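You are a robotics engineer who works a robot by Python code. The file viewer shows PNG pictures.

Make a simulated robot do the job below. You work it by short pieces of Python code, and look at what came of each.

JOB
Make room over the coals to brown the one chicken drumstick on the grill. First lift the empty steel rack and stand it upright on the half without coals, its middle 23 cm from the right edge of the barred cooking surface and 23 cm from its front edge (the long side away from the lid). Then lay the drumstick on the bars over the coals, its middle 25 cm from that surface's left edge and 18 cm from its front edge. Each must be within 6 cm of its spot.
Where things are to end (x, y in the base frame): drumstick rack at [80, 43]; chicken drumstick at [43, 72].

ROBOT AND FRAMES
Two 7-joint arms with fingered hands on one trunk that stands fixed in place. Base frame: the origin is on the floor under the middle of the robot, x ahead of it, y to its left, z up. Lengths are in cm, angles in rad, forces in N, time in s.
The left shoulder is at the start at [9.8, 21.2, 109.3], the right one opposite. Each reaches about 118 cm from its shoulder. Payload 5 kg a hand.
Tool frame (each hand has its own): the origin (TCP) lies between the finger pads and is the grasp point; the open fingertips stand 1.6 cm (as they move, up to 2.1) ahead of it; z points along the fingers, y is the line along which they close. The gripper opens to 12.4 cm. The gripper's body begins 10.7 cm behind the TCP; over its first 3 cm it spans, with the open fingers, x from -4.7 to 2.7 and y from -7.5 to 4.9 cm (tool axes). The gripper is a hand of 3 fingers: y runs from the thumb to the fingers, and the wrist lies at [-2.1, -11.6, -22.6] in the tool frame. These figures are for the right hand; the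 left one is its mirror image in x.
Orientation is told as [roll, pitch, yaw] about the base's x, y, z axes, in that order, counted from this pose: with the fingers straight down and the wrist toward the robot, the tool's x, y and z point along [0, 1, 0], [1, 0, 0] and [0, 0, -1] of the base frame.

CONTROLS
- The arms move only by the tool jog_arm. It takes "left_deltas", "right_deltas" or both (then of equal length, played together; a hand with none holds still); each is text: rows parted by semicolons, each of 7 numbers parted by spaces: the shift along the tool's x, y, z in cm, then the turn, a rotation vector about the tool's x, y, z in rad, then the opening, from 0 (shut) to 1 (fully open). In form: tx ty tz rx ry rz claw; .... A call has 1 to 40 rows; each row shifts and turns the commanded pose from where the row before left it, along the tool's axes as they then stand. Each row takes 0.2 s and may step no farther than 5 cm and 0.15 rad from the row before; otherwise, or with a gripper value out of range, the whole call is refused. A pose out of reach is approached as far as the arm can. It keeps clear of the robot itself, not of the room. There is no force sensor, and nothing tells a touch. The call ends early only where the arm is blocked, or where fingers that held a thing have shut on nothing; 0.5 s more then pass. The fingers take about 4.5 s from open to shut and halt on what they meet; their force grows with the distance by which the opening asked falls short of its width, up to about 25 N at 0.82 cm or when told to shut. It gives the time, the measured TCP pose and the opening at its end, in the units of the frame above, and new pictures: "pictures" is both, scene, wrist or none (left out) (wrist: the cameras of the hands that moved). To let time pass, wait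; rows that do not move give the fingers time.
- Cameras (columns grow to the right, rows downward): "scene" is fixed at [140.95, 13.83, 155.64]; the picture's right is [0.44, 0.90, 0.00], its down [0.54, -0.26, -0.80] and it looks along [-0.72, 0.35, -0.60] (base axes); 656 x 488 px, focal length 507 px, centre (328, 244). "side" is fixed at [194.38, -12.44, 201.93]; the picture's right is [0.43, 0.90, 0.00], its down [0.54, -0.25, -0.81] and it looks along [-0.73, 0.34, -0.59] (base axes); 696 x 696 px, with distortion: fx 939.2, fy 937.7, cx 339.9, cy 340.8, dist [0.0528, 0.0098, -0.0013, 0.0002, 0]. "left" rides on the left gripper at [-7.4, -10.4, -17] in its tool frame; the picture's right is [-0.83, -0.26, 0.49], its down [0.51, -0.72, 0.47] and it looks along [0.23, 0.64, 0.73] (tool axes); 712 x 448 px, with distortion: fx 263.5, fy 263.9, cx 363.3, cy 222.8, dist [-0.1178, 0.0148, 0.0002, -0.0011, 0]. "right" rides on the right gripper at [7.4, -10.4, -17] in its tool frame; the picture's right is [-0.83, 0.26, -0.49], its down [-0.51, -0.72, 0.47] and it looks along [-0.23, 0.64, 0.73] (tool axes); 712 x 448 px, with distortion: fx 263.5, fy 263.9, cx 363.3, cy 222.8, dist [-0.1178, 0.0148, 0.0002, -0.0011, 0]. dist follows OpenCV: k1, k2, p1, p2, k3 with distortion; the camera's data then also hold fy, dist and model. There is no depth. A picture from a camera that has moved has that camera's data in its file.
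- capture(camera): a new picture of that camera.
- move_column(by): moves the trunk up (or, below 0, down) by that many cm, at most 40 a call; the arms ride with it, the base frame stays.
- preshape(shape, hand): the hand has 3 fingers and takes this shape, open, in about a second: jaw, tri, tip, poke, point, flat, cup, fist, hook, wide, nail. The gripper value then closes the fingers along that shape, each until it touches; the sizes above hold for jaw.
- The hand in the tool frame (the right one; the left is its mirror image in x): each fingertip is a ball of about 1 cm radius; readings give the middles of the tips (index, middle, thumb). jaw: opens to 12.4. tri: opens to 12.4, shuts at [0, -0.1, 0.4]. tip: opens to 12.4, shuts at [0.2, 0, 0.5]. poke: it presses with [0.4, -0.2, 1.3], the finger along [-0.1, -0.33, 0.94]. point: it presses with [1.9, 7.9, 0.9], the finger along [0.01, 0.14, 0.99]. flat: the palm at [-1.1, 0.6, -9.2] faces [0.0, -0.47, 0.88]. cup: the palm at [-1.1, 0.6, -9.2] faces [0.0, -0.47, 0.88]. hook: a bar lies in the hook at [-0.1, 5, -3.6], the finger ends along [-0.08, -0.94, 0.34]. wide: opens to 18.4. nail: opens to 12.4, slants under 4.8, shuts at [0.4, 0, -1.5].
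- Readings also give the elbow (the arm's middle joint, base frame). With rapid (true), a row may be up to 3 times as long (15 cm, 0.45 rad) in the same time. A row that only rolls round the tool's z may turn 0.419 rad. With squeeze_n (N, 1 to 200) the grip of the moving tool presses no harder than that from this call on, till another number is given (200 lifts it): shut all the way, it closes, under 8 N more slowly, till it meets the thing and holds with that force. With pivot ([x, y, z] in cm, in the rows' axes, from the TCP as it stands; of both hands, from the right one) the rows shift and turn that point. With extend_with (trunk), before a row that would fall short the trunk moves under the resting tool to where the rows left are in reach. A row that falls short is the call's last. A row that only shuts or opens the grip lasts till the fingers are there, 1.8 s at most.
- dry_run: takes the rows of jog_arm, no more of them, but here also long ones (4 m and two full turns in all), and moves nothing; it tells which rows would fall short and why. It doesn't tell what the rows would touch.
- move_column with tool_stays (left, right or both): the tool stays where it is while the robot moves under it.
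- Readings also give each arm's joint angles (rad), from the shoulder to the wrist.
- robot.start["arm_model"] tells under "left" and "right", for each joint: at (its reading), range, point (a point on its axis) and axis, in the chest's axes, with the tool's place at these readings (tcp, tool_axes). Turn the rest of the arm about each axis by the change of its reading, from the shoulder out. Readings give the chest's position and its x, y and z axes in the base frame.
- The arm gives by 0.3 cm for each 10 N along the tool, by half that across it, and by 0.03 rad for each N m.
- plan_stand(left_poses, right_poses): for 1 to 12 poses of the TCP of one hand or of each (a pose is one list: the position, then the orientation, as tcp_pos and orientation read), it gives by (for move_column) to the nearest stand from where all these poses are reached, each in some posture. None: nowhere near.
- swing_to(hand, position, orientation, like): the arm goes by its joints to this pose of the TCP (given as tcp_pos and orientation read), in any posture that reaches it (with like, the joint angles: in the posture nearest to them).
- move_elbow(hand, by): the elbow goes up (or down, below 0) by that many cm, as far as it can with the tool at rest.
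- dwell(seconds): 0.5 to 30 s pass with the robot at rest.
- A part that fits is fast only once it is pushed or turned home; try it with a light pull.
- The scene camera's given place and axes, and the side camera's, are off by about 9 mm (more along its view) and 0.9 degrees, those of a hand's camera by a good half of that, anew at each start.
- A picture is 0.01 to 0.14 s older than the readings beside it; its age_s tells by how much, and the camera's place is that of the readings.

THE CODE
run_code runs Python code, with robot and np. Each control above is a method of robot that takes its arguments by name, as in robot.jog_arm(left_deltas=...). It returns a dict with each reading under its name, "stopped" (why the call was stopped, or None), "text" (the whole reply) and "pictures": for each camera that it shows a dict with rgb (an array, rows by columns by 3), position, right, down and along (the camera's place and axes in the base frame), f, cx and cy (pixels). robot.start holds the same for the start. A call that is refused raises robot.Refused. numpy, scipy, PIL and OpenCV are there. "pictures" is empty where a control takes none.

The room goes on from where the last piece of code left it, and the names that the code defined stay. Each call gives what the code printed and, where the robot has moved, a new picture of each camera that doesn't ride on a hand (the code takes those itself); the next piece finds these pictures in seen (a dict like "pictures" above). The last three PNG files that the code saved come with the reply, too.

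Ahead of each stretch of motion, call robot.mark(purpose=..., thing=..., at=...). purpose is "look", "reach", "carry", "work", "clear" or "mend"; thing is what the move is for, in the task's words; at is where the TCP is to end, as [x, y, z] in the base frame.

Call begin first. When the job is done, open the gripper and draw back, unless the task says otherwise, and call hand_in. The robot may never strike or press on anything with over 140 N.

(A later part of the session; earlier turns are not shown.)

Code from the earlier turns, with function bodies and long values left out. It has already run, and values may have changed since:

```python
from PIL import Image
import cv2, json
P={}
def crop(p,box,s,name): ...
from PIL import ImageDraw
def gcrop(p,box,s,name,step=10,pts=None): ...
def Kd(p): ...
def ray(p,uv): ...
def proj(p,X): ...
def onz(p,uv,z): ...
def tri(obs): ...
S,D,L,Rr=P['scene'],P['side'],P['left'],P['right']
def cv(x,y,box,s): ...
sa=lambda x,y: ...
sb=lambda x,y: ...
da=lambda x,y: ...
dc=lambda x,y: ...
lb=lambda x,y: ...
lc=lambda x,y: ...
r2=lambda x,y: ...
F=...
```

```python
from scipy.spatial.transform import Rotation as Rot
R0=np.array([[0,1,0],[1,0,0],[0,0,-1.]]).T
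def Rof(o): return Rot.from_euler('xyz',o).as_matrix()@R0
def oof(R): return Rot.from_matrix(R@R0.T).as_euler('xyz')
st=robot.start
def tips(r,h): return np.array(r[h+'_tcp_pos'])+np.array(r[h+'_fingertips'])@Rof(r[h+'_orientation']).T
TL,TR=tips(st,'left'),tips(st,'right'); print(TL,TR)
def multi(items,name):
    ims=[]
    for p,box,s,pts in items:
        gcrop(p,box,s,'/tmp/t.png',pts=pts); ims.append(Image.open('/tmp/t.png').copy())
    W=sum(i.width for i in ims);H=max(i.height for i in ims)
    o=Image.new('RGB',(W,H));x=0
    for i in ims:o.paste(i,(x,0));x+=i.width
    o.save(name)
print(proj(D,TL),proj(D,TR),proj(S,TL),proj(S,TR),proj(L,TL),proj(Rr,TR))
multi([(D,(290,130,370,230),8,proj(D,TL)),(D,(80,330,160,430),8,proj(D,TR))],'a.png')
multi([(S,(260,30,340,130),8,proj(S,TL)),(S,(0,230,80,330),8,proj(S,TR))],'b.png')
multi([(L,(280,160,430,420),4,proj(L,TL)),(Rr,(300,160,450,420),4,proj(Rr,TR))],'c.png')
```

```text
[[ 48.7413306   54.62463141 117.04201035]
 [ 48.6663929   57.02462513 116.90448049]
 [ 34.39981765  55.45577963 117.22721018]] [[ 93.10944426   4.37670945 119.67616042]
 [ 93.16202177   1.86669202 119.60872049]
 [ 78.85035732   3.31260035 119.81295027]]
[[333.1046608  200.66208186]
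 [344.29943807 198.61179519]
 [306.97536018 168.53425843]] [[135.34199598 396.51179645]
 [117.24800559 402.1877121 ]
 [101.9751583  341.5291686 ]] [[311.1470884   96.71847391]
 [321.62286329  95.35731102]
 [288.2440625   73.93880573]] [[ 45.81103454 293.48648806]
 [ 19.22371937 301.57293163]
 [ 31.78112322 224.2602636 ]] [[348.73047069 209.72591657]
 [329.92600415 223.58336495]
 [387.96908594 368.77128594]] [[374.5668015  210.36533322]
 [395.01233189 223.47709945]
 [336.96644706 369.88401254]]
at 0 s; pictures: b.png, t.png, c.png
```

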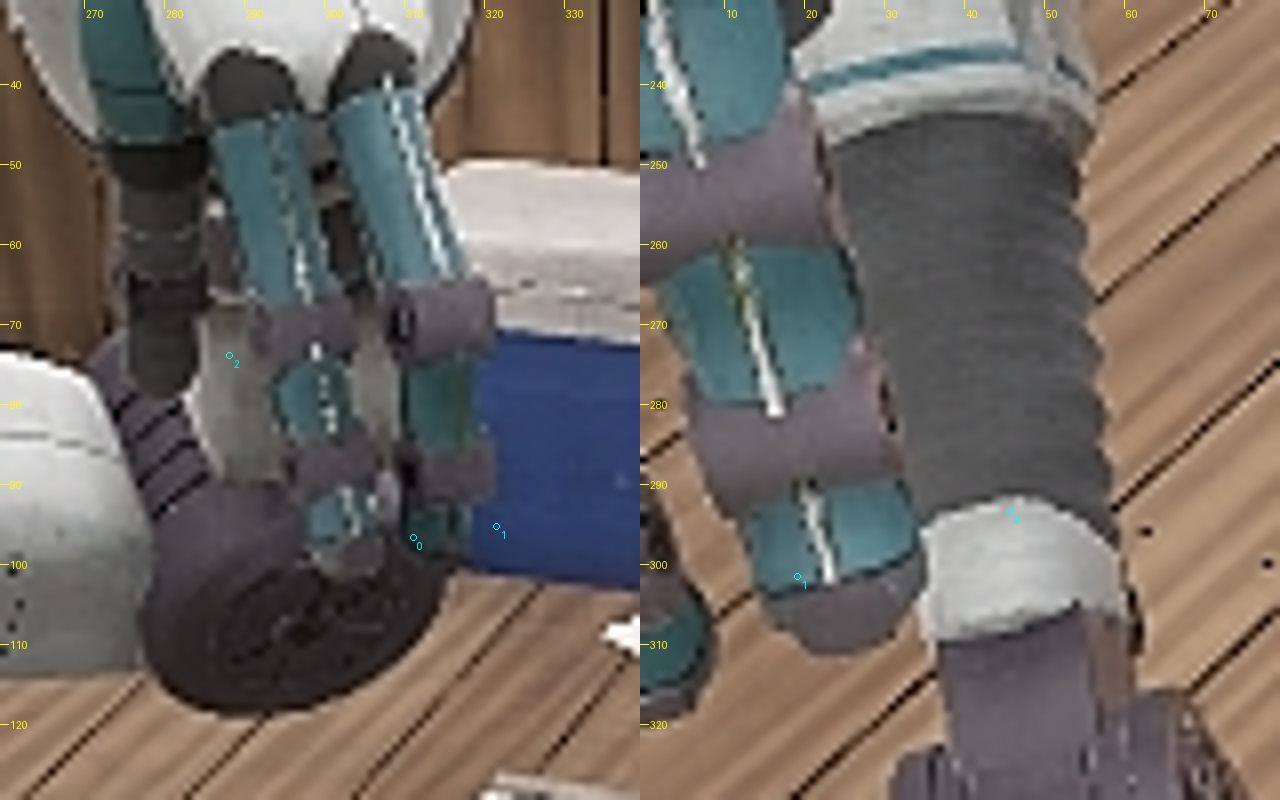

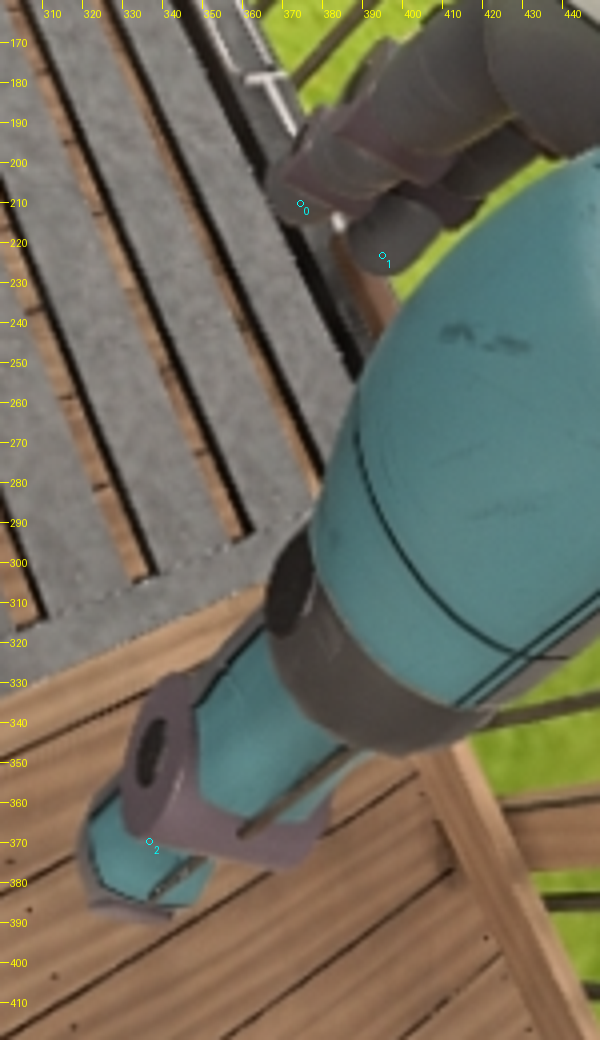

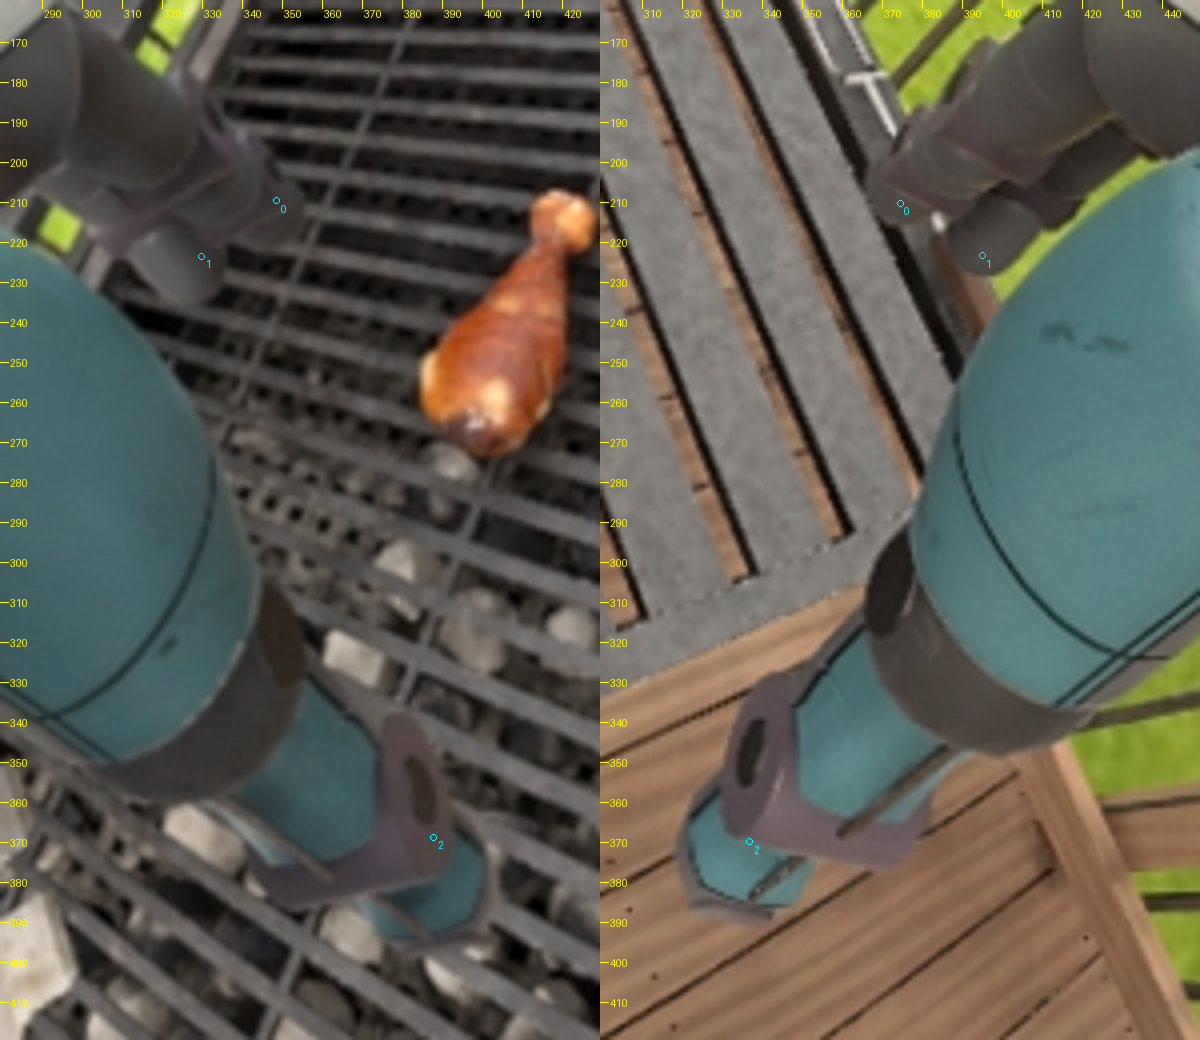

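View /workdir/runs/start0/a.png

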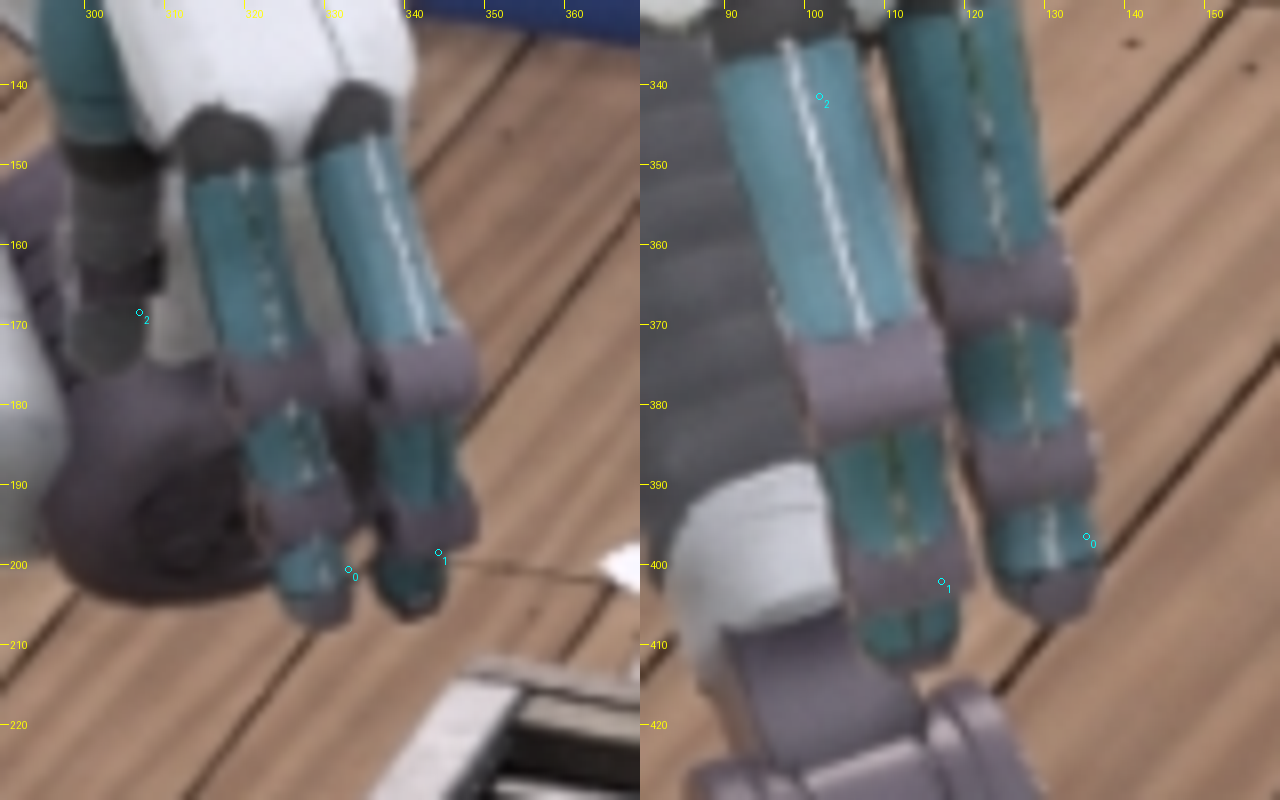

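```python
from scipy.optimize import least_squares
CN=['scene','side','left','right']
V={c:(c,P[c]) for c in CN}   # view name -> (camera, picture)
def corr(p,e):
    q=dict(p); R=np.array([p['right'],p['down'],p['along']],float).T
    u,_,vt=np.linalg.svd(R);R=u@vt
    R2=R@Rot.from_rotvec(e[3:]).as_matrix()
    q['position']=np.array(p['position'])+R@e[:3]; q['right'],q['down'],q['along']=R2.T
    return q
KN=[('side',TL[0],(329.3,203.3),1),('side',TL[1],(340.6,202.2),1),('side',TL[2],(303,171.5),1),('side',TR[0],(130.5,400.5),1.2),('side',TR[1],(112.6,406.5),1.2),
('scene',TL[0],(302.5,97),1),('scene',TL[1],(313.5,96),1),('scene',TL[2],(279.8,74.8),1),('scene',TR[0],(24,300.5),2),
('left',TL[0],(347,213.5),2),('left',TL[1],(327.5,227.5),2),('right',TR[0],(374,207.5),2),('right',TR[1],(395,220),2)]
ra=lambda x,y:cv(x,y,(0,90),3)
F['egg'][3]=('right',ra(773,762));F['xb1'][3]=('right',ra(569,504));F['xb2'][3]=('right',ra(524,264))
F['spot']=[('scene',sb(193,213)),('side',dc(188,246)),('left',lc(718,116)),('right',ra(696,671))]
F['cFR']=[('scene',sb(127,184)),('side',dc(121,221)),('left',lc(796,113)),('right',ra(710,759))]
F['cBR']=[('scene',sb(1098,438)),('side',dc(1001,425)),('right',ra(545,64))]
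F['gap1']=[('left',lc(430,464)),('right',ra(29,613))]
F['gap2']=[('side',dc(826,59)),('right',ra(45,305))]
planes={'feet':['footA1','footA2','footA3','footA4','footB1','footB2'],'xb':['xb1','xb2','xb1L','gap1','gap2'],'rim':['spot','cFR','cBR','cornerFL']}
def BA(verbose=True):
    keys=list(F)
    X0=np.concatenate([tri([(V[c][1],uv) for c,uv in F[k]])[0] for k in keys])
    def unpack(x):
        E={c:x[6*i:6*i+6] for i,c in enumerate(CN)}
        return E,{k:x[24+3*i:27+3*i] for i,k in enumerate(keys)}
    def res(x):
        E,X=unpack(x); C={v:corr(p,E[c]) for v,(c,p) in V.items()}; r=[]
        for c in CN:
            s=1 if c in('scene','side') else .55
            r+=list(E[c][:3]/(np.array([.6,.6,.9])*s))+list(E[c][3:]/(.011*s))
        for k in keys:
            for v,uv in F[k]: r+=list((proj(C[v],X[k])[0]-uv)/.7)
        for v,Xk,uv,s in KN: r+=list((proj(C[v],Xk)[0]-uv)/s)
        for g in planes.values():
            z=np.array([X[k][2] for k in g]); r+=list((z-z.mean())/.1)
        return np.array(r)
    o=least_squares(res,np.r_[np.zeros(24),X0],x_scale='jac',loss='soft_l1',f_scale=2)
    E,X=unpack(o.x); C={v:corr(p,E[c]) for v,(c,p) in V.items()}
    if verbose:
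        print('cost',o.cost)
        for c in CN: print(c,E[c].round(3))
        for k in keys: print(k,X[k].round(2),[ (v,list((proj(C[v],X[k])[0]-uv).round(1))) for v,uv in F[k] if np.abs(proj(C[v],X[k])[0]-uv).max()>1])
        print([(v,(proj(C[v],Xk)[0]-uv).round(1)) for v,Xk,uv,s in KN])
    return E,X,C
np.set_printoptions(suppress=True,precision=3,linewidth=160)
E,X,C=BA()
```

```text
cost 42.84368414909167
scene [0.136 0.088 1.772 0.007 0.012 0.011]
side [-0.064  0.376  0.873  0.006  0.004  0.006]
left [ 0.226 -0.412  0.432 -0.006  0.006 -0.008]
right [ 0.125  0.313  0.73   0.006 -0.001 -0.002]
egg [83.46  5.22 90.76] [('left', [np.float64(-0.3), np.float64(1.3)])]
xb1 [90.94 21.76 89.18] []
xb2 [102.57  33.42  89.15] []
knob [63.12 49.82 90.58] []
footA1 [31.85 69.05 91.06] [('left', [np.float64(1.4), np.float64(-0.0)])]
footA2 [34.57 69.35 91.04] []
footA3 [31.6  82.64 91.04] []
footA4 [28.73 82.14 91.04] []
footB1 [63.03 75.47 91.04] []
footB2 [65.79 76.06 91.03] []
xb1L [24.48 88.21 89.16] []
cornerFL [ 9.32 78.   90.66] []
cap [ 18.17 111.18  94.46] []
tab [ 30.12  73.46 104.83] []
spot [85.77 10.98 90.64] []
cFR [82.29  8.25 90.57] []
cBR [115.49  43.79  90.76] [('right', [np.float64(-5.9), np.float64(-0.1)])]
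gap1 [74.41 37.93 89.19] []
gap2 [85.9  49.83 89.11] []
[('side', array([-0.4,  0.2])), ('side', array([-0.4, -0.8])), ('side', array([-0.5,  0.1])), ('side', array([0.3, 0.2])), ('side', array([-0.1,  0. ])), ('scene', array([-0.1,  0.9])), ('scene', array([-0.5,  0.5])), ('scene', array([-0.8,  0.5])), ('scene', array([2.7, 1.2])), ('left', array([-2.4, -1.5])), ('left', array([-2.1, -1.6])), ('right', array([-0.2,  0.8])), ('right', array([-0.1,  2. ]))]
at 0 s; pictures: none, as the robot has not moved
```

```python
F['footA1']=F['footA1'][:2];F['footA2'].append(('left',lb(918,733)));F['cBR']=F['cBR'][:2]
E,X,C=BA()
def ortho(p,z,xr,yr,s,pts=None):
    # picture: right = +x, up = +y
    xs=np.arange(xr[0],xr[1],1/s);ys=np.arange(yr[1],yr[0],-1/s)
    G=np.stack(list(np.meshgrid(xs,ys))+[np.full((len(ys),len(xs)),z)],-1).reshape(-1,3)
    uv=proj(p,G).reshape(len(ys),len(xs),2).astype(np.float32)
    im=Image.fromarray(cv2.remap(p['rgb'],uv[...,0],uv[...,1],cv2.INTER_CUBIC));d=ImageDraw.Draw(im)
    for x in range(int(np.ceil(xr[0]/5))*5,int(xr[1]),5):
        d.text(((x-xr[0])*s,0),str(x),fill=(255,255,0))
        for y in range(int(np.ceil(yr[0]/5))*5,int(yr[1]),5):
            a,b=(x-xr[0])*s,(yr[1]-y)*s; d.line([a-3,b,a+3,b],fill=(0,255,0));d.line([a,b-3,a,b+3],fill=(0,255,0)); d.text((0,b),str(y),fill=(255,255,0))
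    if pts is not None:
        for q in pts:
            a,b=(q[0]-xr[0])*s,(yr[1]-q[1])*s; d.ellipse([a-4,b-4,a+4,b+4],outline=(255,0,255))
    return im
def stack(ims,name,h=False):
    a=[np.array(i) for i in ims]; Image.fromarray(np.hstack(a) if h else np.vstack(a)).save(name)
stack([ortho(C[c],104,(25,75),(66,90),18) for c in ['scene','side','left']],'a.png')
stack([ortho(C[c],90,(5,120),(0,115),7,[(80,43),(43,72)]) for c in ['scene','left']],'b.png',True)
```

```text
cost 13.504510563418266
scene [ 0.306 -0.19   1.765  0.004  0.011  0.007]
side [ 0.167 -0.037  0.361  0.003  0.003  0.002]
left [ 0.164 -0.355  0.512 -0.004  0.002  0.002]
right [0.027 0.225 0.522 0.001 0.003 0.003]
egg [83.36  5.27 90.41] [('left', [np.float64(-0.2), np.float64(1.2)])]
xb1 [90.99 21.87 89.09] []
xb2 [102.68  33.55  89.12] []
knob [63.19 49.93 90.58] []
footA1 [29.42 70.   89.39] []
footA2 [32.16 70.6  89.4 ] []
footA3 [29.09 84.1  89.39] []
footA4 [26.18 83.56 89.39] []
footB1 [61.04 76.98 89.39] []
footB2 [63.85 77.61 89.39] []
xb1L [24.46 88.14 89.12] []
cornerFL [ 8.78 78.13 90.25] []
cap [ 16.62 112.16  93.61] []
tab [ 28.94  73.98 104.18] []
spot [85.7  11.07 90.29] []
cFR [82.2   8.33 90.2 ] []
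cBR [115.23  44.39  90.26] []
gap1 [74.49 38.17 89.16] []
gap2 [86.08 49.97 89.12] []
[('side', array([-0.2,  0.4])), ('side', array([-0.3, -0.5])), ('side', array([-0. ,  0.1])), ('side', array([ 0.1, -0.1])), ('side', array([-0.2, -0.3])), ('scene', array([0.2, 0.6])), ('scene', array([-0.1,  0.2])), ('scene', array([-0.3, -0.1])), ('scene', array([1.6, 1.2])), ('left', array([-0.8, -1.3])), ('left', array([-0.4, -1.2])), ('right', array([-0.3,  0.5])), ('right', array([-0.4,  1.4]))]
at 0 s; pictures: a.png, b.png
```

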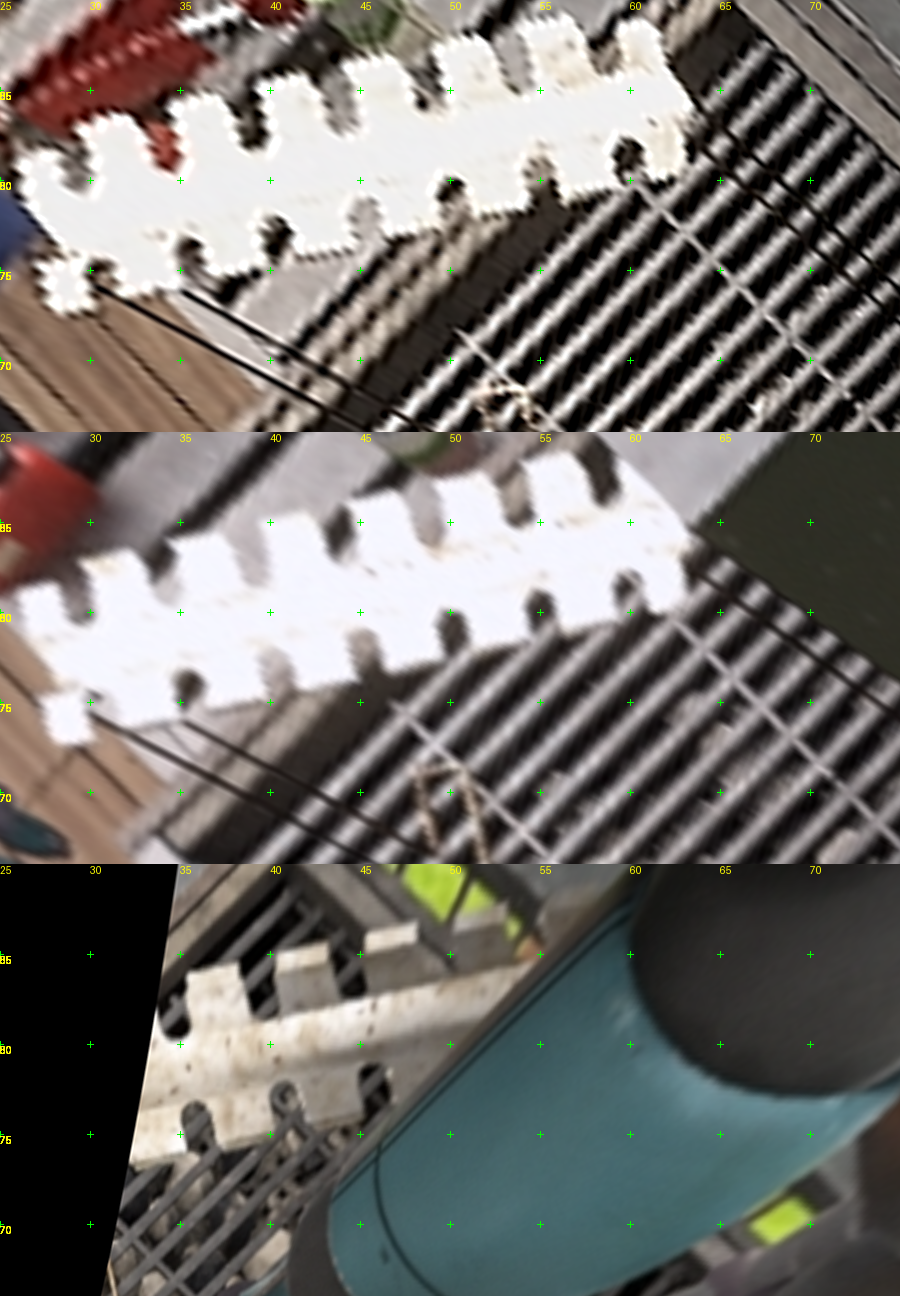

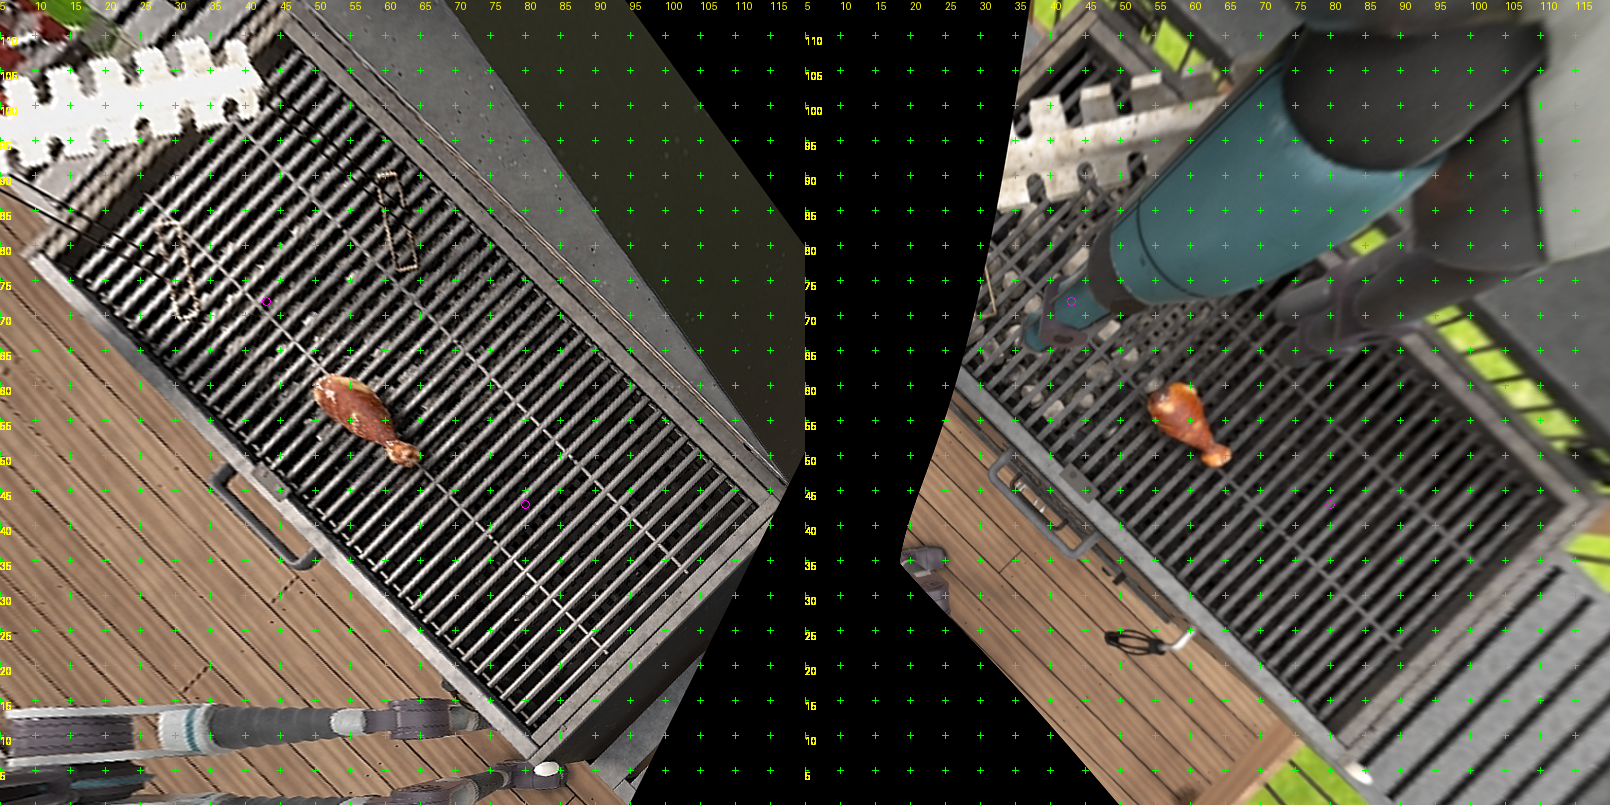

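```python
from scipy.spatial.transform import Slerp
def rows_from(p0,Rm,poses):
    out=[];p=np.array(p0,float);R=Rm.copy()
    for q,Rq,g in poses:
        d=R.T@(np.array(q)-p); w=Rot.from_matrix(R.T@Rq).as_rotvec()
        out.append(list(d)+list(w)+[g]); p=np.array(q,float);R=Rq
    return out
def txt(rows): return '; '.join(' '.join(f'{v:.4f}' for v in r) for r in rows)
Y=lambda d:Rof([0,0,np.radians(d)])
p0=np.array(st['left_tcp_pos']);Rs=Rof(st['left_orientation'])
for y0 in (102.5,-77.5):
    poses=[([45,80.6,113],Y(y0),1),([45,80.6,103.3],Y(y0),1),([45,80.6,114],Y(y0),1),([62,62,114],Y(y0+7),1),([80,43,114],Y(y0+14),1),([80,43,103.3],Y(y0+14),1),([80,43,113],Y(y0+14),1),([57,56,110],Y(45),1),([57,56,92],Y(45),1),([57,56,100],Y(45),1),([42,73,92],Y(45),1)]
    r=robot.dry_run(left_deltas=txt(rows_from(p0,Rs,poses)))
    print(y0,r['text'],[k for k in r])
stack([ortho(C[c],z,(33,58),(73,89),24) for z in (103,) for c in ['scene','side','left']],'a.png')
stack([ortho(C[c],z,(33,58),(73,89),24) for z in (104.3,) for c in ['scene','side','left']],'b.png')
```

```text
102.5 left hand would fall short: row 1, 2, 3, 4, 5, 6, 7, 8 (row 1: joint 1, 6 at its end (1 is at the shoulder); short by 4.8 cm and 0.349 rad; another posture of the arm reaches the last pose; with extend_with the robot looks for a place from which the rows are in reach)
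left fingertips at the last pose, as now bent (base frame): [[47.7, 77.4, 91.5], [45.9, 79.2, 91.4], [36.9, 68.0, 91.7]] ['stopped', 'text', 'left hand would fall short', 'left fingertips at the last pose, as now bent (base frame)', 'pictures']
-77.5 left hand would fall short: row 1, 2, 3, 4 (row 1: joint 1, 6 at its end (1 is at the shoulder); short by 4.5 cm and 0.244 rad; another posture of the arm reaches the last pose; with extend_with the robot looks for a place from which the rows are in reach)
left fingertips at the last pose, as now bent (base frame): [[47.7, 77.4, 91.5], [45.9, 79.2, 91.4], [36.9, 68.0, 91.7]] ['stopped', 'text', 'left hand would fall short', 'left fingertips at the last pose, as now bent (base frame)', 'pictures']
at 0 s; pictures: scene, side, a.png, b.png
```

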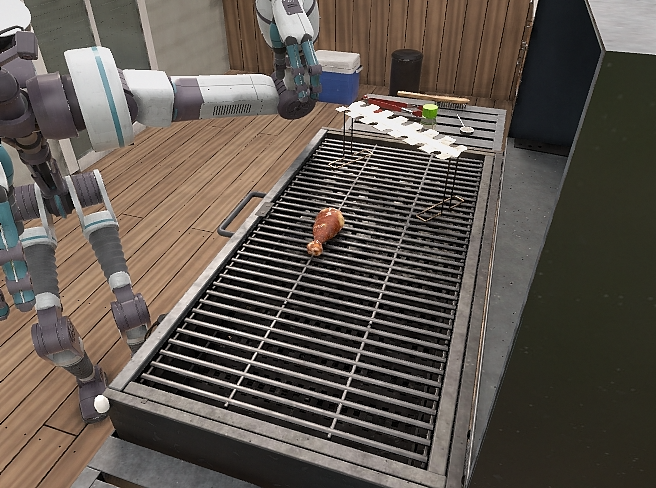

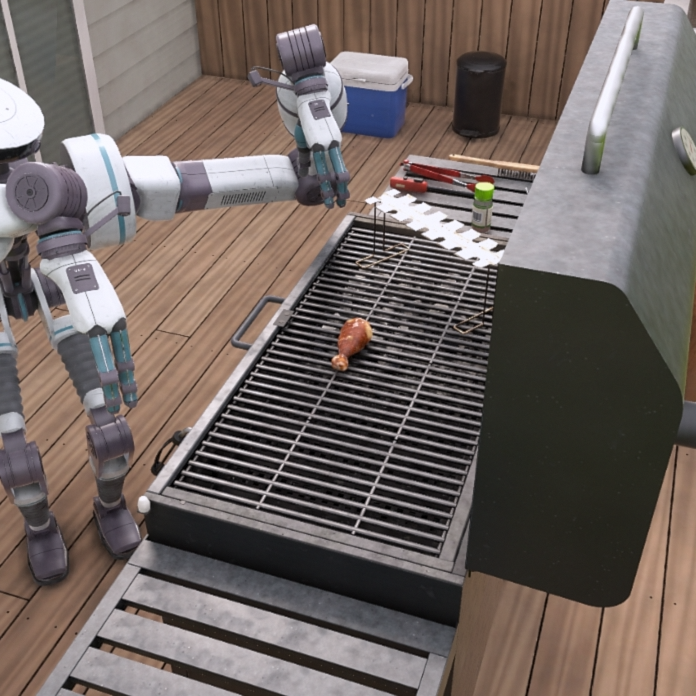

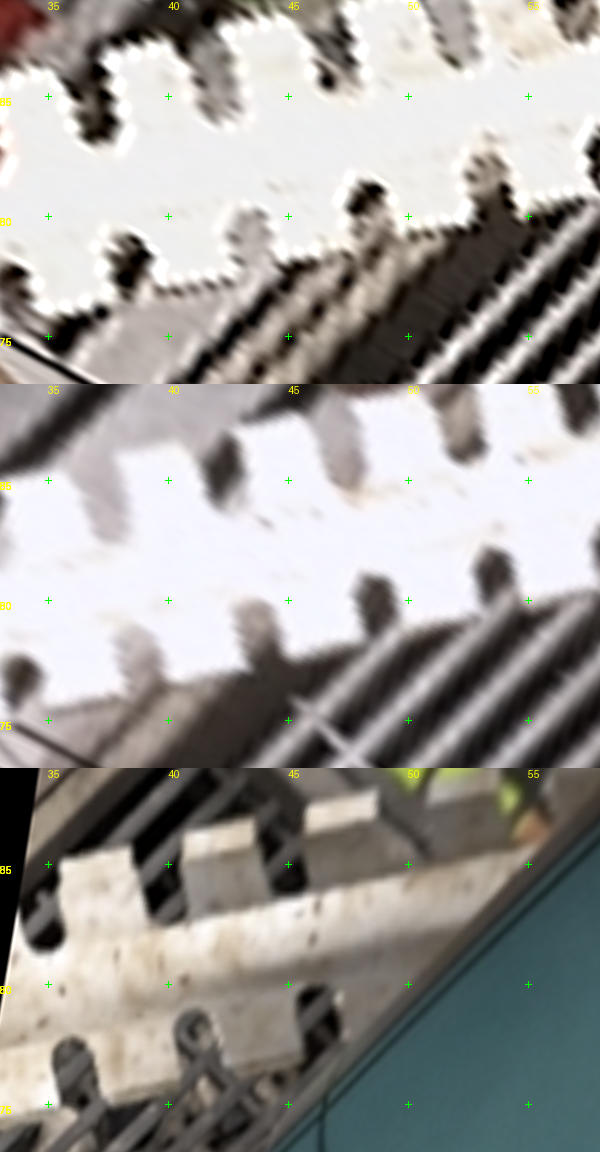

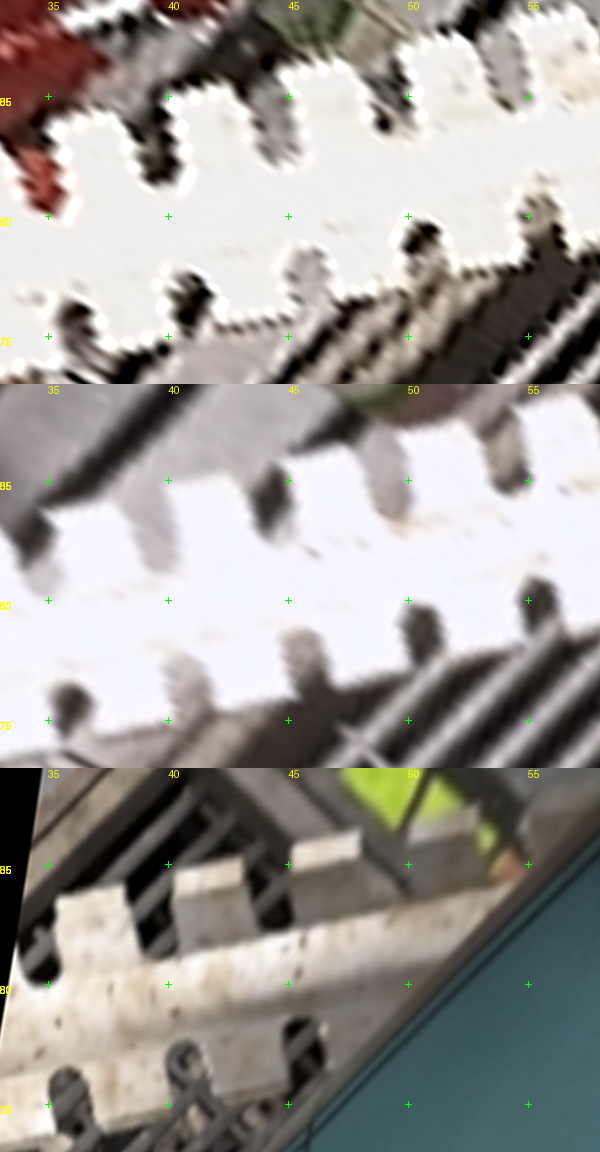

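```python
AM=st['arm_model']['left']; q0=np.array(AM['at']); LIM=np.array(AM['range']); PT=np.array(AM['point']); AX=np.array(AM['axis']);AX/=np.linalg.norm(AX,axis=1)[:,None]
CH=(np.array(st['chest position']),np.array(st['chest axes']).T)
def rod(a,t):
    K=np.array([[0,-a[2],a[1]],[a[2],0,-a[0]],[-a[1],a[0],0]]);return np.eye(3)+np.sin(t)*K+(1-np.cos(t))*K@K
def FK(q,ch=None):
    ch=ch or CH
    R=ch[1].copy();t=ch[0].copy();pts=[];axs=[]
    for i in range(7):
        pts.append(R@PT[i]+t);axs.append(R@AX[i])
        Ri=rod(AX[i],q[i]-q0[i]); t=t+R@(PT[i]-Ri@PT[i]); R=R@Ri
    return R@np.array(AM['tcp'])+t,R@np.array(AM['tool_axes']).T,np.array(pts),np.array(axs)
print(FK(q0)[:3])
def IK(p,Rm,q,ch=None,it=80):
    q=q.copy()
    for _ in range(it):
        x,Rx,pts,axs=FK(q,ch)
        e=np.r_[(p-x)/30,Rot.from_matrix(Rm@Rx.T).as_rotvec()]
        if np.linalg.norm(e)<1e-3:return q,True
        J=np.vstack([np.cross(axs,x-pts).T/30,axs.T])
        dq=J.T@np.linalg.solve(J@J.T+1e-3*np.eye(6),e)
        dq*=min(1,.4/np.abs(dq).max()); q=np.clip(q+dq,LIM[:,0],LIM[:,1])
    return q,False
rng=np.random.default_rng(0)
for p,y in [([45,80.6,113],102.5),([45,80.6,103.3],102.5),([45,80.6,113],-77.5),([45,80.6,103.3],-77.5),([80,43,103.3],112),([80,43,103.3],-66),([57,56,92],45)]:
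    sol=[]
    for i in range(150):
        q,ok=IK(np.array(p),Y(y),rng.uniform(LIM[:,0],LIM[:,1]))
        if ok: sol.append(q)
    sol.sort(key=lambda q:np.linalg.norm(q-q0)); keep=[]
    for q in sol:
        if all(np.linalg.norm(q-k)>.7 for k in keep): keep.append(q)
    print(p,y,len(sol))
    for q in keep[:9]: print('   ',q.round(2),FK(q)[2][3].round(0))
print(robot.plan_stand(left_poses=[[45,80.6,114,0,0,1.79],[45,80.6,103,0,0,1.79],[80,43,114,0,0,1.95],[80,43,103,0,0,1.95],[57,56,92,0,0,.78]])['text'])
```

```text
(array([ 41.583,  55.48 , 117.243]), array([[ 0.001,  1.   ,  0.   ],
       [ 1.   , -0.001, -0.   ],
       [-0.   , -0.   , -1.   ]]), array([[  9.791,  12.75 , 109.229],
       [  9.791,  21.13 , 109.229],
       [  9.001,  35.15 , 106.272],
       [  8.963,  68.61 , 102.377],
       [ 16.215,  67.4  , 114.964],
       [ 30.011,  57.63 , 139.787],
       [ 33.318,  57.63 , 135.4  ]]))
[45, 80.6, 113] 102.5 42
    [ 1.25  1.97 -0.38  1.73  1.28 -1.87  1.62] [  2.  66. 125.]
    [ 0.84  2.45 -0.56  1.73  1.74 -1.29  1.66] [  5.  53. 145.]
    [ 1.82  0.52  0.67  1.73 -1.14 -2.01 -0.04] [48. 47. 97.]
    [ 2.13  0.24  0.93  1.73 -1.51 -1.59 -0.14] [ 56.  35. 109.]
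    [ 2.54  0.04  1.3   1.73 -1.91 -1.11 -0.07] [ 54.  26. 126.]
    [ 0.75  2.57 -0.63  1.73 -1.27  1.15 -1.52] [  8.  49. 148.]
    [ 2.97  0.01  1.7   1.73 -2.49 -0.73  0.27] [ 44.  25. 142.]
    [ 2.97  0.01  1.7   1.73  0.65  0.73 -2.87] [ 44.  25. 142.]
    [ 1.09  2.15 -0.42  1.73 -1.69  1.67 -1.47] [  2.  62. 133.]
[45, 80.6, 103.3] 102.5 62
    [-1.15  1.36  2.09  1.83  1.02 -1.98  1.62] [  3.  69. 112.]
    [ 1.08  2.13 -0.59  1.83  1.41 -1.52  1.8 ] [  2.  63. 132.]
    [ 0.62  2.57 -0.72  1.83  1.83 -0.95  1.77] [ 13.  49. 148.]
    [ 1.77  1.82 -0.89  1.83  1.08 -1.93  1.66] [  2.  68. 115.]
    [ 1.59  0.49  0.77  1.83 -0.99 -2.01  0.06] [45. 46. 88.]
    [ 2.01  0.18  1.06  1.83 -1.42 -1.5  -0.13] [ 56.  33. 102.]
    [2.31 0.06 1.31 1.83 1.48 1.15 3.  ] [ 57.  27. 116.]
    [ 2.68  0.01  1.61  1.83 -2.02 -0.76 -0.01] [ 52.  25. 131.]
    [ 0.62  2.57 -0.72  1.83 -1.31  0.95 -1.37] [ 13.  49. 148.]
[45, 80.6, 113] -77.5 33
    [ 0.85  1.83 -0.03  1.03  2.38 -2.01 -1.65] [ 11.  67. 122.]
    [ 0.65  2.15 -0.46  1.03  2.86 -1.83 -1.97] [ 12.  62. 134.]
    [ 0.45  2.33 -0.72  1.03  0.07  1.81  0.92] [ 18.  57. 140.]
    [ 0.75  2.04 -0.32  1.03 -0.46  1.88  1.3 ] [ 11.  64. 130.]
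    [ 0.08  2.55 -1.16  1.04  0.62  1.94  0.54] [ 31.  51. 141.]
    [ 0.32  2.43 -0.88  1.03 -2.86 -1.83 -2.37] [ 22.  54. 141.]
[45, 80.6, 103.3] -77.5 44
    [ 1.3   1.73 -0.49  1.16  2.27 -1.92 -1.66] [  9.  69. 116.]
    [ 0.67  2.1  -0.58  1.16  2.86 -1.67 -2.04] [ 12.  63. 132.]
    [ 0.38  2.32 -0.8   1.16  0.13  1.65  0.8 ] [ 20.  58. 138.]
    [-0.03  2.53 -1.15  1.16  0.67  1.81  0.43] [ 34.  51. 138.]
    [ 0.83  1.98 -0.5   1.16 -0.48  1.73  1.24] [  9.  66. 127.]
    [2.83 0.54 1.74 1.16 1.   2.01 0.24] [ 42.  49. 132.]
    [ 1.83  1.65 -0.85  1.16 -1.    2.01  1.55] [ 10.  69. 112.]
    [ 2.83  0.54  1.74  1.16 -2.14 -2.01 -2.91] [ 42.  49. 132.]
    [-0.07  2.55 -1.18  1.16 -2.42 -1.83 -2.74] [ 35.  51. 137.]
[80, 43, 103.3] 112 79
    [-0.39  2.4   1.03  1.4   1.57 -2.01  2.41] [ 43.  51. 127.]
    [ 1.86 -0.23  0.55  1.4  -1.57 -2.01  0.85] [55. 12. 97.]
    [ 2.75  0.74 -2.11  1.4   1.57 -2.01  2.41] [ 43.  51. 127.]
    [-0.18  2.57  0.59  1.4  -1.29  1.76 -0.77] [ 41.  45. 136.]
    [ 2.97 -0.25  2.55  1.4  -0.08  1.17 -1.46] [ 45.  11. 140.]
    [ 1.9  -0.29  0.66  1.4   1.48  1.93 -2.29] [55. 10. 99.]
    [ 2.75  0.74 -2.11  1.4  -1.57  2.01 -0.73] [ 43.  51. 127.]
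[80, 43, 103.3] -66 103
    [-0.64  2.06  1.48  1.32  2.17 -1.37 -0.9 ] [ 35.  62. 117.]
    [-0.3   2.13  0.92  1.32  2.45 -1.22 -1.04] [ 33.  60. 124.]
    [-1.02  2.1   2.06  1.32  1.92 -1.54 -0.81] [ 37.  61. 109.]
    [ 1.74  0.69 -0.17  1.32  1.34 -2.01 -0.78] [45. 51. 96.]
    [-0.06  2.32  0.41  1.32  2.86 -1.1  -1.29] [ 34.  55. 133.]
    [ 2.03  1.01 -0.92  1.32  1.84 -1.6  -0.79] [ 38.  60. 107.]
    [ 2.42  1.08 -1.54  1.32  2.12 -1.4  -0.88] [ 35.  62. 115.]
    [0.01 2.57 0.01 1.32 0.2  1.09 1.54] [ 36.  47. 140.]
    [-0.24  2.16  0.82  1.32 -0.62  1.19  2.06] [ 33.  59. 126.]
[57, 56, 92] 45 90
    [-0.01  1.42  0.85  2.23  0.97 -1.62  1.24] [  9.  69. 104.]
    [ 0.58  1.21  0.42  2.23  0.83 -1.84  1.08] [12. 66. 93.]
    [-0.89  1.46  1.65  2.23  1.02 -1.52  1.31] [  8.  69. 109.]
    [ 1.21  1.8  -0.58  2.23  1.09 -1.34  1.42] [  7.  68. 118.]
    [ 0.76  2.14 -0.38  2.23  1.18 -0.97  1.6 ] [ 10.  62. 134.]
    [ 0.5   2.57 -0.46  2.23  1.18 -0.5   1.88] [ 18.  49. 148.]
    [ 1.49 -0.04  0.8   2.23 -0.66 -2.01 -0.55] [48. 22. 80.]
    [ 1.81 -0.28  1.09  2.23 -0.93 -1.7  -0.87] [54. 11. 93.]
    [ 2.28  1.68 -1.51  2.23  1.02 -1.52  1.31] [  8.  69. 109.]
by: 0.0
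at 0 s; pictures: scene, side
```

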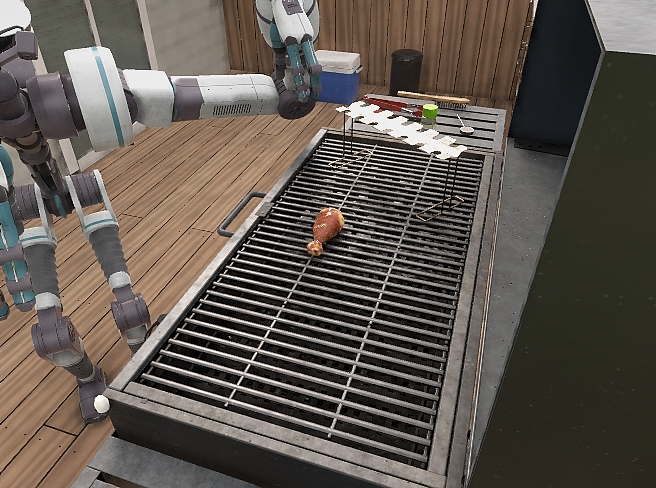

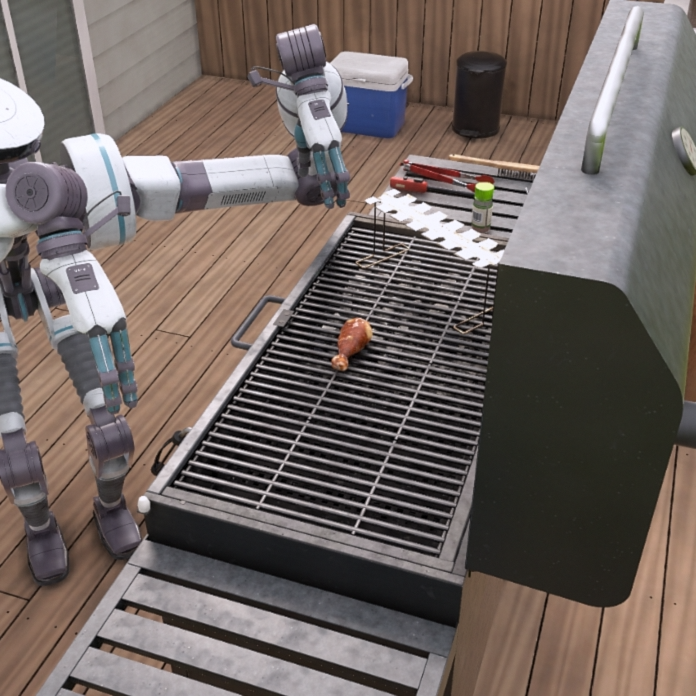

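```python
def best(p,Rm,qs):
    bq,bm=None,-1
    for i in range(40):
        q,ok=IK(np.array(p,float),Rm,np.clip(qs+rng.normal(0,.25,7),LIM[:,0],LIM[:,1]))
        m=np.minimum(q-LIM[:,0],LIM[:,1]-q).min()
        if ok and m>bm: bq,bm=q,m
    return bq,bm
qq=np.array([0.75,2.0,-0.25,1.05,2.6,-1.88,-1.8])
for p,y in [([45,80.6,111],-77.5),([45,80.6,103.3],-77.5),([47,78,112],-76),([55,70,114],-73),([66,58,114],-69),([80,43,113],-65),([80,43,103.3],-65),([80,43,112],-65),([68,50,113],-10),([57,56,104],45),([57,56,92],45),([42,73,92],45)]:
    qq,m=best(p,Y(y),qq); print(p,y,qq.round(2),round(m,2),FK(qq)[2][3].round(0))
    if p==[45,80.6,111]: qpre=qq
for s in np.linspace(0,1,11):
    x,Rx,pts,_=FK(q0+(qpre-q0)*s); print(round(s,1),x.round(1),oof(Rx).round(2),pts[3].round(0),pts[5].round(0))
```

```text
[45, 80.6, 111] -77.5 [ 0.76  2.04 -0.37  1.07  2.69 -1.84 -1.87] 0.17 [ 10.  64. 130.]
[45, 80.6, 103.3] -77.5 [ 0.89  1.94 -0.47  1.16  2.59 -1.75 -1.86] 0.25 [  9.  66. 125.]
[47, 78, 112] -76 [ 0.78  2.03 -0.31  1.12  2.67 -1.81 -1.76] 0.19 [ 10.  65. 130.]
[55, 70, 114] -73 [ 0.62  1.95  0.07  1.22  2.57 -1.72 -1.47] 0.28 [ 14.  65. 127.]
[66, 58, 114] -69 [ 0.23  1.99  0.51  1.3   2.54 -1.53 -1.21] 0.33 [ 21.  64. 128.]
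[80, 43, 113] -65 [-0.13  2.23  0.79  1.22  2.58 -1.31 -1.05] 0.28 [ 33.  57. 130.]
[80, 43, 103.3] -65 [-0.43  2.09  1.14  1.33  2.32 -1.27 -0.96] 0.48 [ 34.  61. 121.]
[80, 43, 112] -65 [-0.52  2.12  1.46  1.24  2.2  -1.47 -0.86] 0.45 [ 35.  60. 120.]
[68, 50, 113] -10 [ 0.16  1.79  0.88  1.79  1.72 -1.28  0.23] 0.73 [ 18.  67. 120.]
[57, 56, 104] 45 [ 0.93  2.14 -0.26  2.15  1.43 -1.15  1.36] 0.36 [  6.  62. 134.]
[57, 56, 92] 45 [ 1.19  1.8  -0.56  2.23  1.1  -1.33  1.42] 0.29 [  7.  68. 119.]
[42, 73, 92] 45 [ 1.75  2.17 -1.23  2.13  1.23 -0.99  0.98] 0.38 [-11.  63. 121.]
0.0 [ 41.6  55.5 117.2] [-0. -0. -0.] [  9.  69. 102.] [ 30.  58. 140.]
0.1 [ 43.9  55.4 115.8] [ 0.02  0.14 -0.26] [ 10.  69. 105.] [ 36.  59. 140.]
0.2 [ 45.9  55.9 114.4] [-0.02  0.25 -0.51] [ 12.  69. 108.] [ 42.  61. 139.]
0.3 [ 47.6  56.8 113. ] [-0.1   0.31 -0.74] [ 13.  69. 111.] [ 47.  63. 138.]
0.4 [ 48.9  58.4 111.6] [-0.18  0.31 -0.95] [ 13.  69. 114.] [ 51.  65. 136.]
0.5 [ 49.8  60.5 110.4] [-0.25  0.27 -1.11] [ 13.  68. 117.] [ 54.  69. 134.]
0.6 [ 50.2  63.3 109.4] [-0.28  0.2  -1.22] [ 13.  68. 119.] [ 56.  73. 132.]
0.7 [ 50.   66.7 108.7] [-0.27  0.13 -1.29] [ 13.  67. 122.] [ 55.  77. 131.]
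0.8 [ 49.2  70.8 108.7] [-0.21  0.06 -1.33] [ 13.  66. 125.] [ 53.  82. 131.]
0.9 [ 47.5  75.5 109.4] [-0.12  0.02 -1.35] [ 12.  66. 127.] [ 50.  88. 132.]
1.0 [ 45.   80.6 111. ] [ 0.    0.   -1.35] [ 10.  64. 130.] [ 45.  92. 134.]
at 0 s; pictures: none, as the robot has not moved
```

```python
qpre,m=best([45,80.6,113],Y(-77.5),qpre);qpre,m=best([45,80.6,113],Y(-77.5),qpre);print(qpre,m)
ft=np.array(st['left_fingertips'])
for s in np.linspace(0.4,1,13):
    x,Rx,pts,_=FK(q0+(qpre-q0)*s); T=x+ft@Rx.T; print(round(s,2),x.round(1),T[0].round(1),T[2].round(1),(x+Rx@[-7.4,-10.4,-17]).round(0),round((pts[5][0]+pts[5][1])/1.414,1))
# lid rim: right end panel lies in a plane u = const
u=np.array([1,-1,0])/2**.5;v=np.array([1,1,0])/2**.5
def onplane(p,uv,n,c):
    o,d=ray(p,uv);return o+d*(c-o@n)/(d@n)
for uv in [(468,570),(497,265)]:
    x=onplane(C['side'],uv,u,53.5);print('lid',x,x@v)
print(tri([(C['side'],(497,265)),(C['scene'],(603,52))]))
```

```text
[ 0.737  2.051 -0.337  1.035  2.701 -1.872 -1.858] 0.134990753934074
0.4 [ 48.8  58.7 112.1] [ 52.   52.7 109.7] [ 44.7  64.3 114.2] [ 43.  60. 133.] 82.9
0.45 [ 49.3  59.7 111.6] [ 52.   53.4 109.3] [ 45.7  65.6 113.5] [ 44.  62. 132.] 85.1
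0.5 [ 49.7  60.9 111. ] [ 51.9  54.4 109. ] [ 46.5  67.1 112.8] [ 45.  64. 131.] 87.2
0.55 [ 49.9  62.2 110.6] [ 51.8  55.5 108.8] [ 47.1  68.6 112.1] [ 45.  66. 131.] 89.1
0.6 [ 50.   63.7 110.2] [ 51.6  56.8 108.6] [ 47.6  70.3 111.5] [ 46.  69. 130.] 90.9
0.65 [ 50.   65.3 109.9] [ 51.3  58.3 108.6] [ 47.8  72.1 111. ] [ 46.  71. 130.] 92.6
0.7 [ 49.8  67.1 109.8] [ 50.9  60.  108.8] [ 47.8  74.  110.6] [ 45.  74. 129.] 94.0
0.75 [ 49.5  69.  109.8] [ 50.5  61.9 109. ] [ 47.6  76.  110.3] [ 44.  77. 129.] 95.2
0.8 [ 49.   71.1 110. ] [ 49.8  64.  109.4] [ 47.2  78.1 110.3] [ 43.  79. 129.] 96.2
0.85 [ 48.3  73.3 110.4] [ 49.1  66.2 110. ] [ 46.6  80.3 110.5] [ 42.  82. 129.] 96.9
0.9 [ 47.4  75.7 111. ] [ 48.2  68.5 110.7] [ 45.8  82.7 110.9] [ 40.  84. 129.] 97.2
0.95 [ 46.3  78.1 111.9] [ 47.   70.9 111.6] [ 44.7  85.1 111.7] [ 38.  87. 129.] 97.2
1.0 [ 45.   80.6 113. ] [ 45.7  73.4 112.6] [ 43.4  87.6 112.8] [ 36.  89. 130.] 96.8
lid [119.647  43.986  93.256] 115.70617579905296
lid [119.017  43.356 145.37 ] 114.81504755186431
(array([119.63,  42.88, 145.87]), [array([-0.2, -0.2]), array([0.3, 0.5])])
at 0 s; pictures: none, as the robot has not moved
```

```python
robot.mark(purpose='reach',thing='drumstick rack',at=[45,80.6,103.6])
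r=robot.swing_to(hand='left',position=[45,80.6,113],orientation=[0,0,float(np.radians(-77.5))],like=[float(a) for a in qpre])
print(r['text'])
pl=robot.capture(camera='left')['pictures']['left'];V['l1']=('left',pl);C['l1']=corr(pl,E['left'])
Image.fromarray(pl['rgb']).resize((1424,896),Image.LANCZOS).save('a.png')
ortho(C['l1'],104.3,(24,68),(68,92),24,[(45,80.6)]).save('b.png')
```

```text
t: 3.9
left_tcp_pos: [44.99, 80.67, 112.9]
left_orientation: [-0.001, -0.007, -1.35]
left_grip_width: 12.38
left_shape: jaw
left_fingertips: [[-0.85, 7.14, 0.35], [1.55, 7.07, 0.49], [0.01, -7.2, 0.18]]
left_joint angles: [0.737, 2.046, -0.332, 1.031, 2.7, -1.876, -1.852]
left_elbow: [10.87, 64.52, 130.13]
right_tcp_pos: [85.98, 3.43, 120.09]
right_orientation: [-0.001, -0.001, 0.001]
right_grip_width: 12.37
right_shape: jaw
right_fingertips: [[0.97, 7.13, 0.42], [-1.54, 7.18, 0.49], [-0.08, -7.13, 0.27]]
right_joint angles: [2.545, 0.337, -1.367, 1.358, -1.866, 1.609, -2.154]
right_elbow: [53.15, -33.53, 125.62]
trunk travel left (down, up): [-28.2, 28.2]
chest position: [8.17, -0.02, 110.4]
chest axes: [[0.8107, 0.0, -0.5855], [-0.0001, 1.0, -0.0002], [0.5855, 0.0002, 0.8107]]
at 4 s; pictures: scene, side, a.png, b.png
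```

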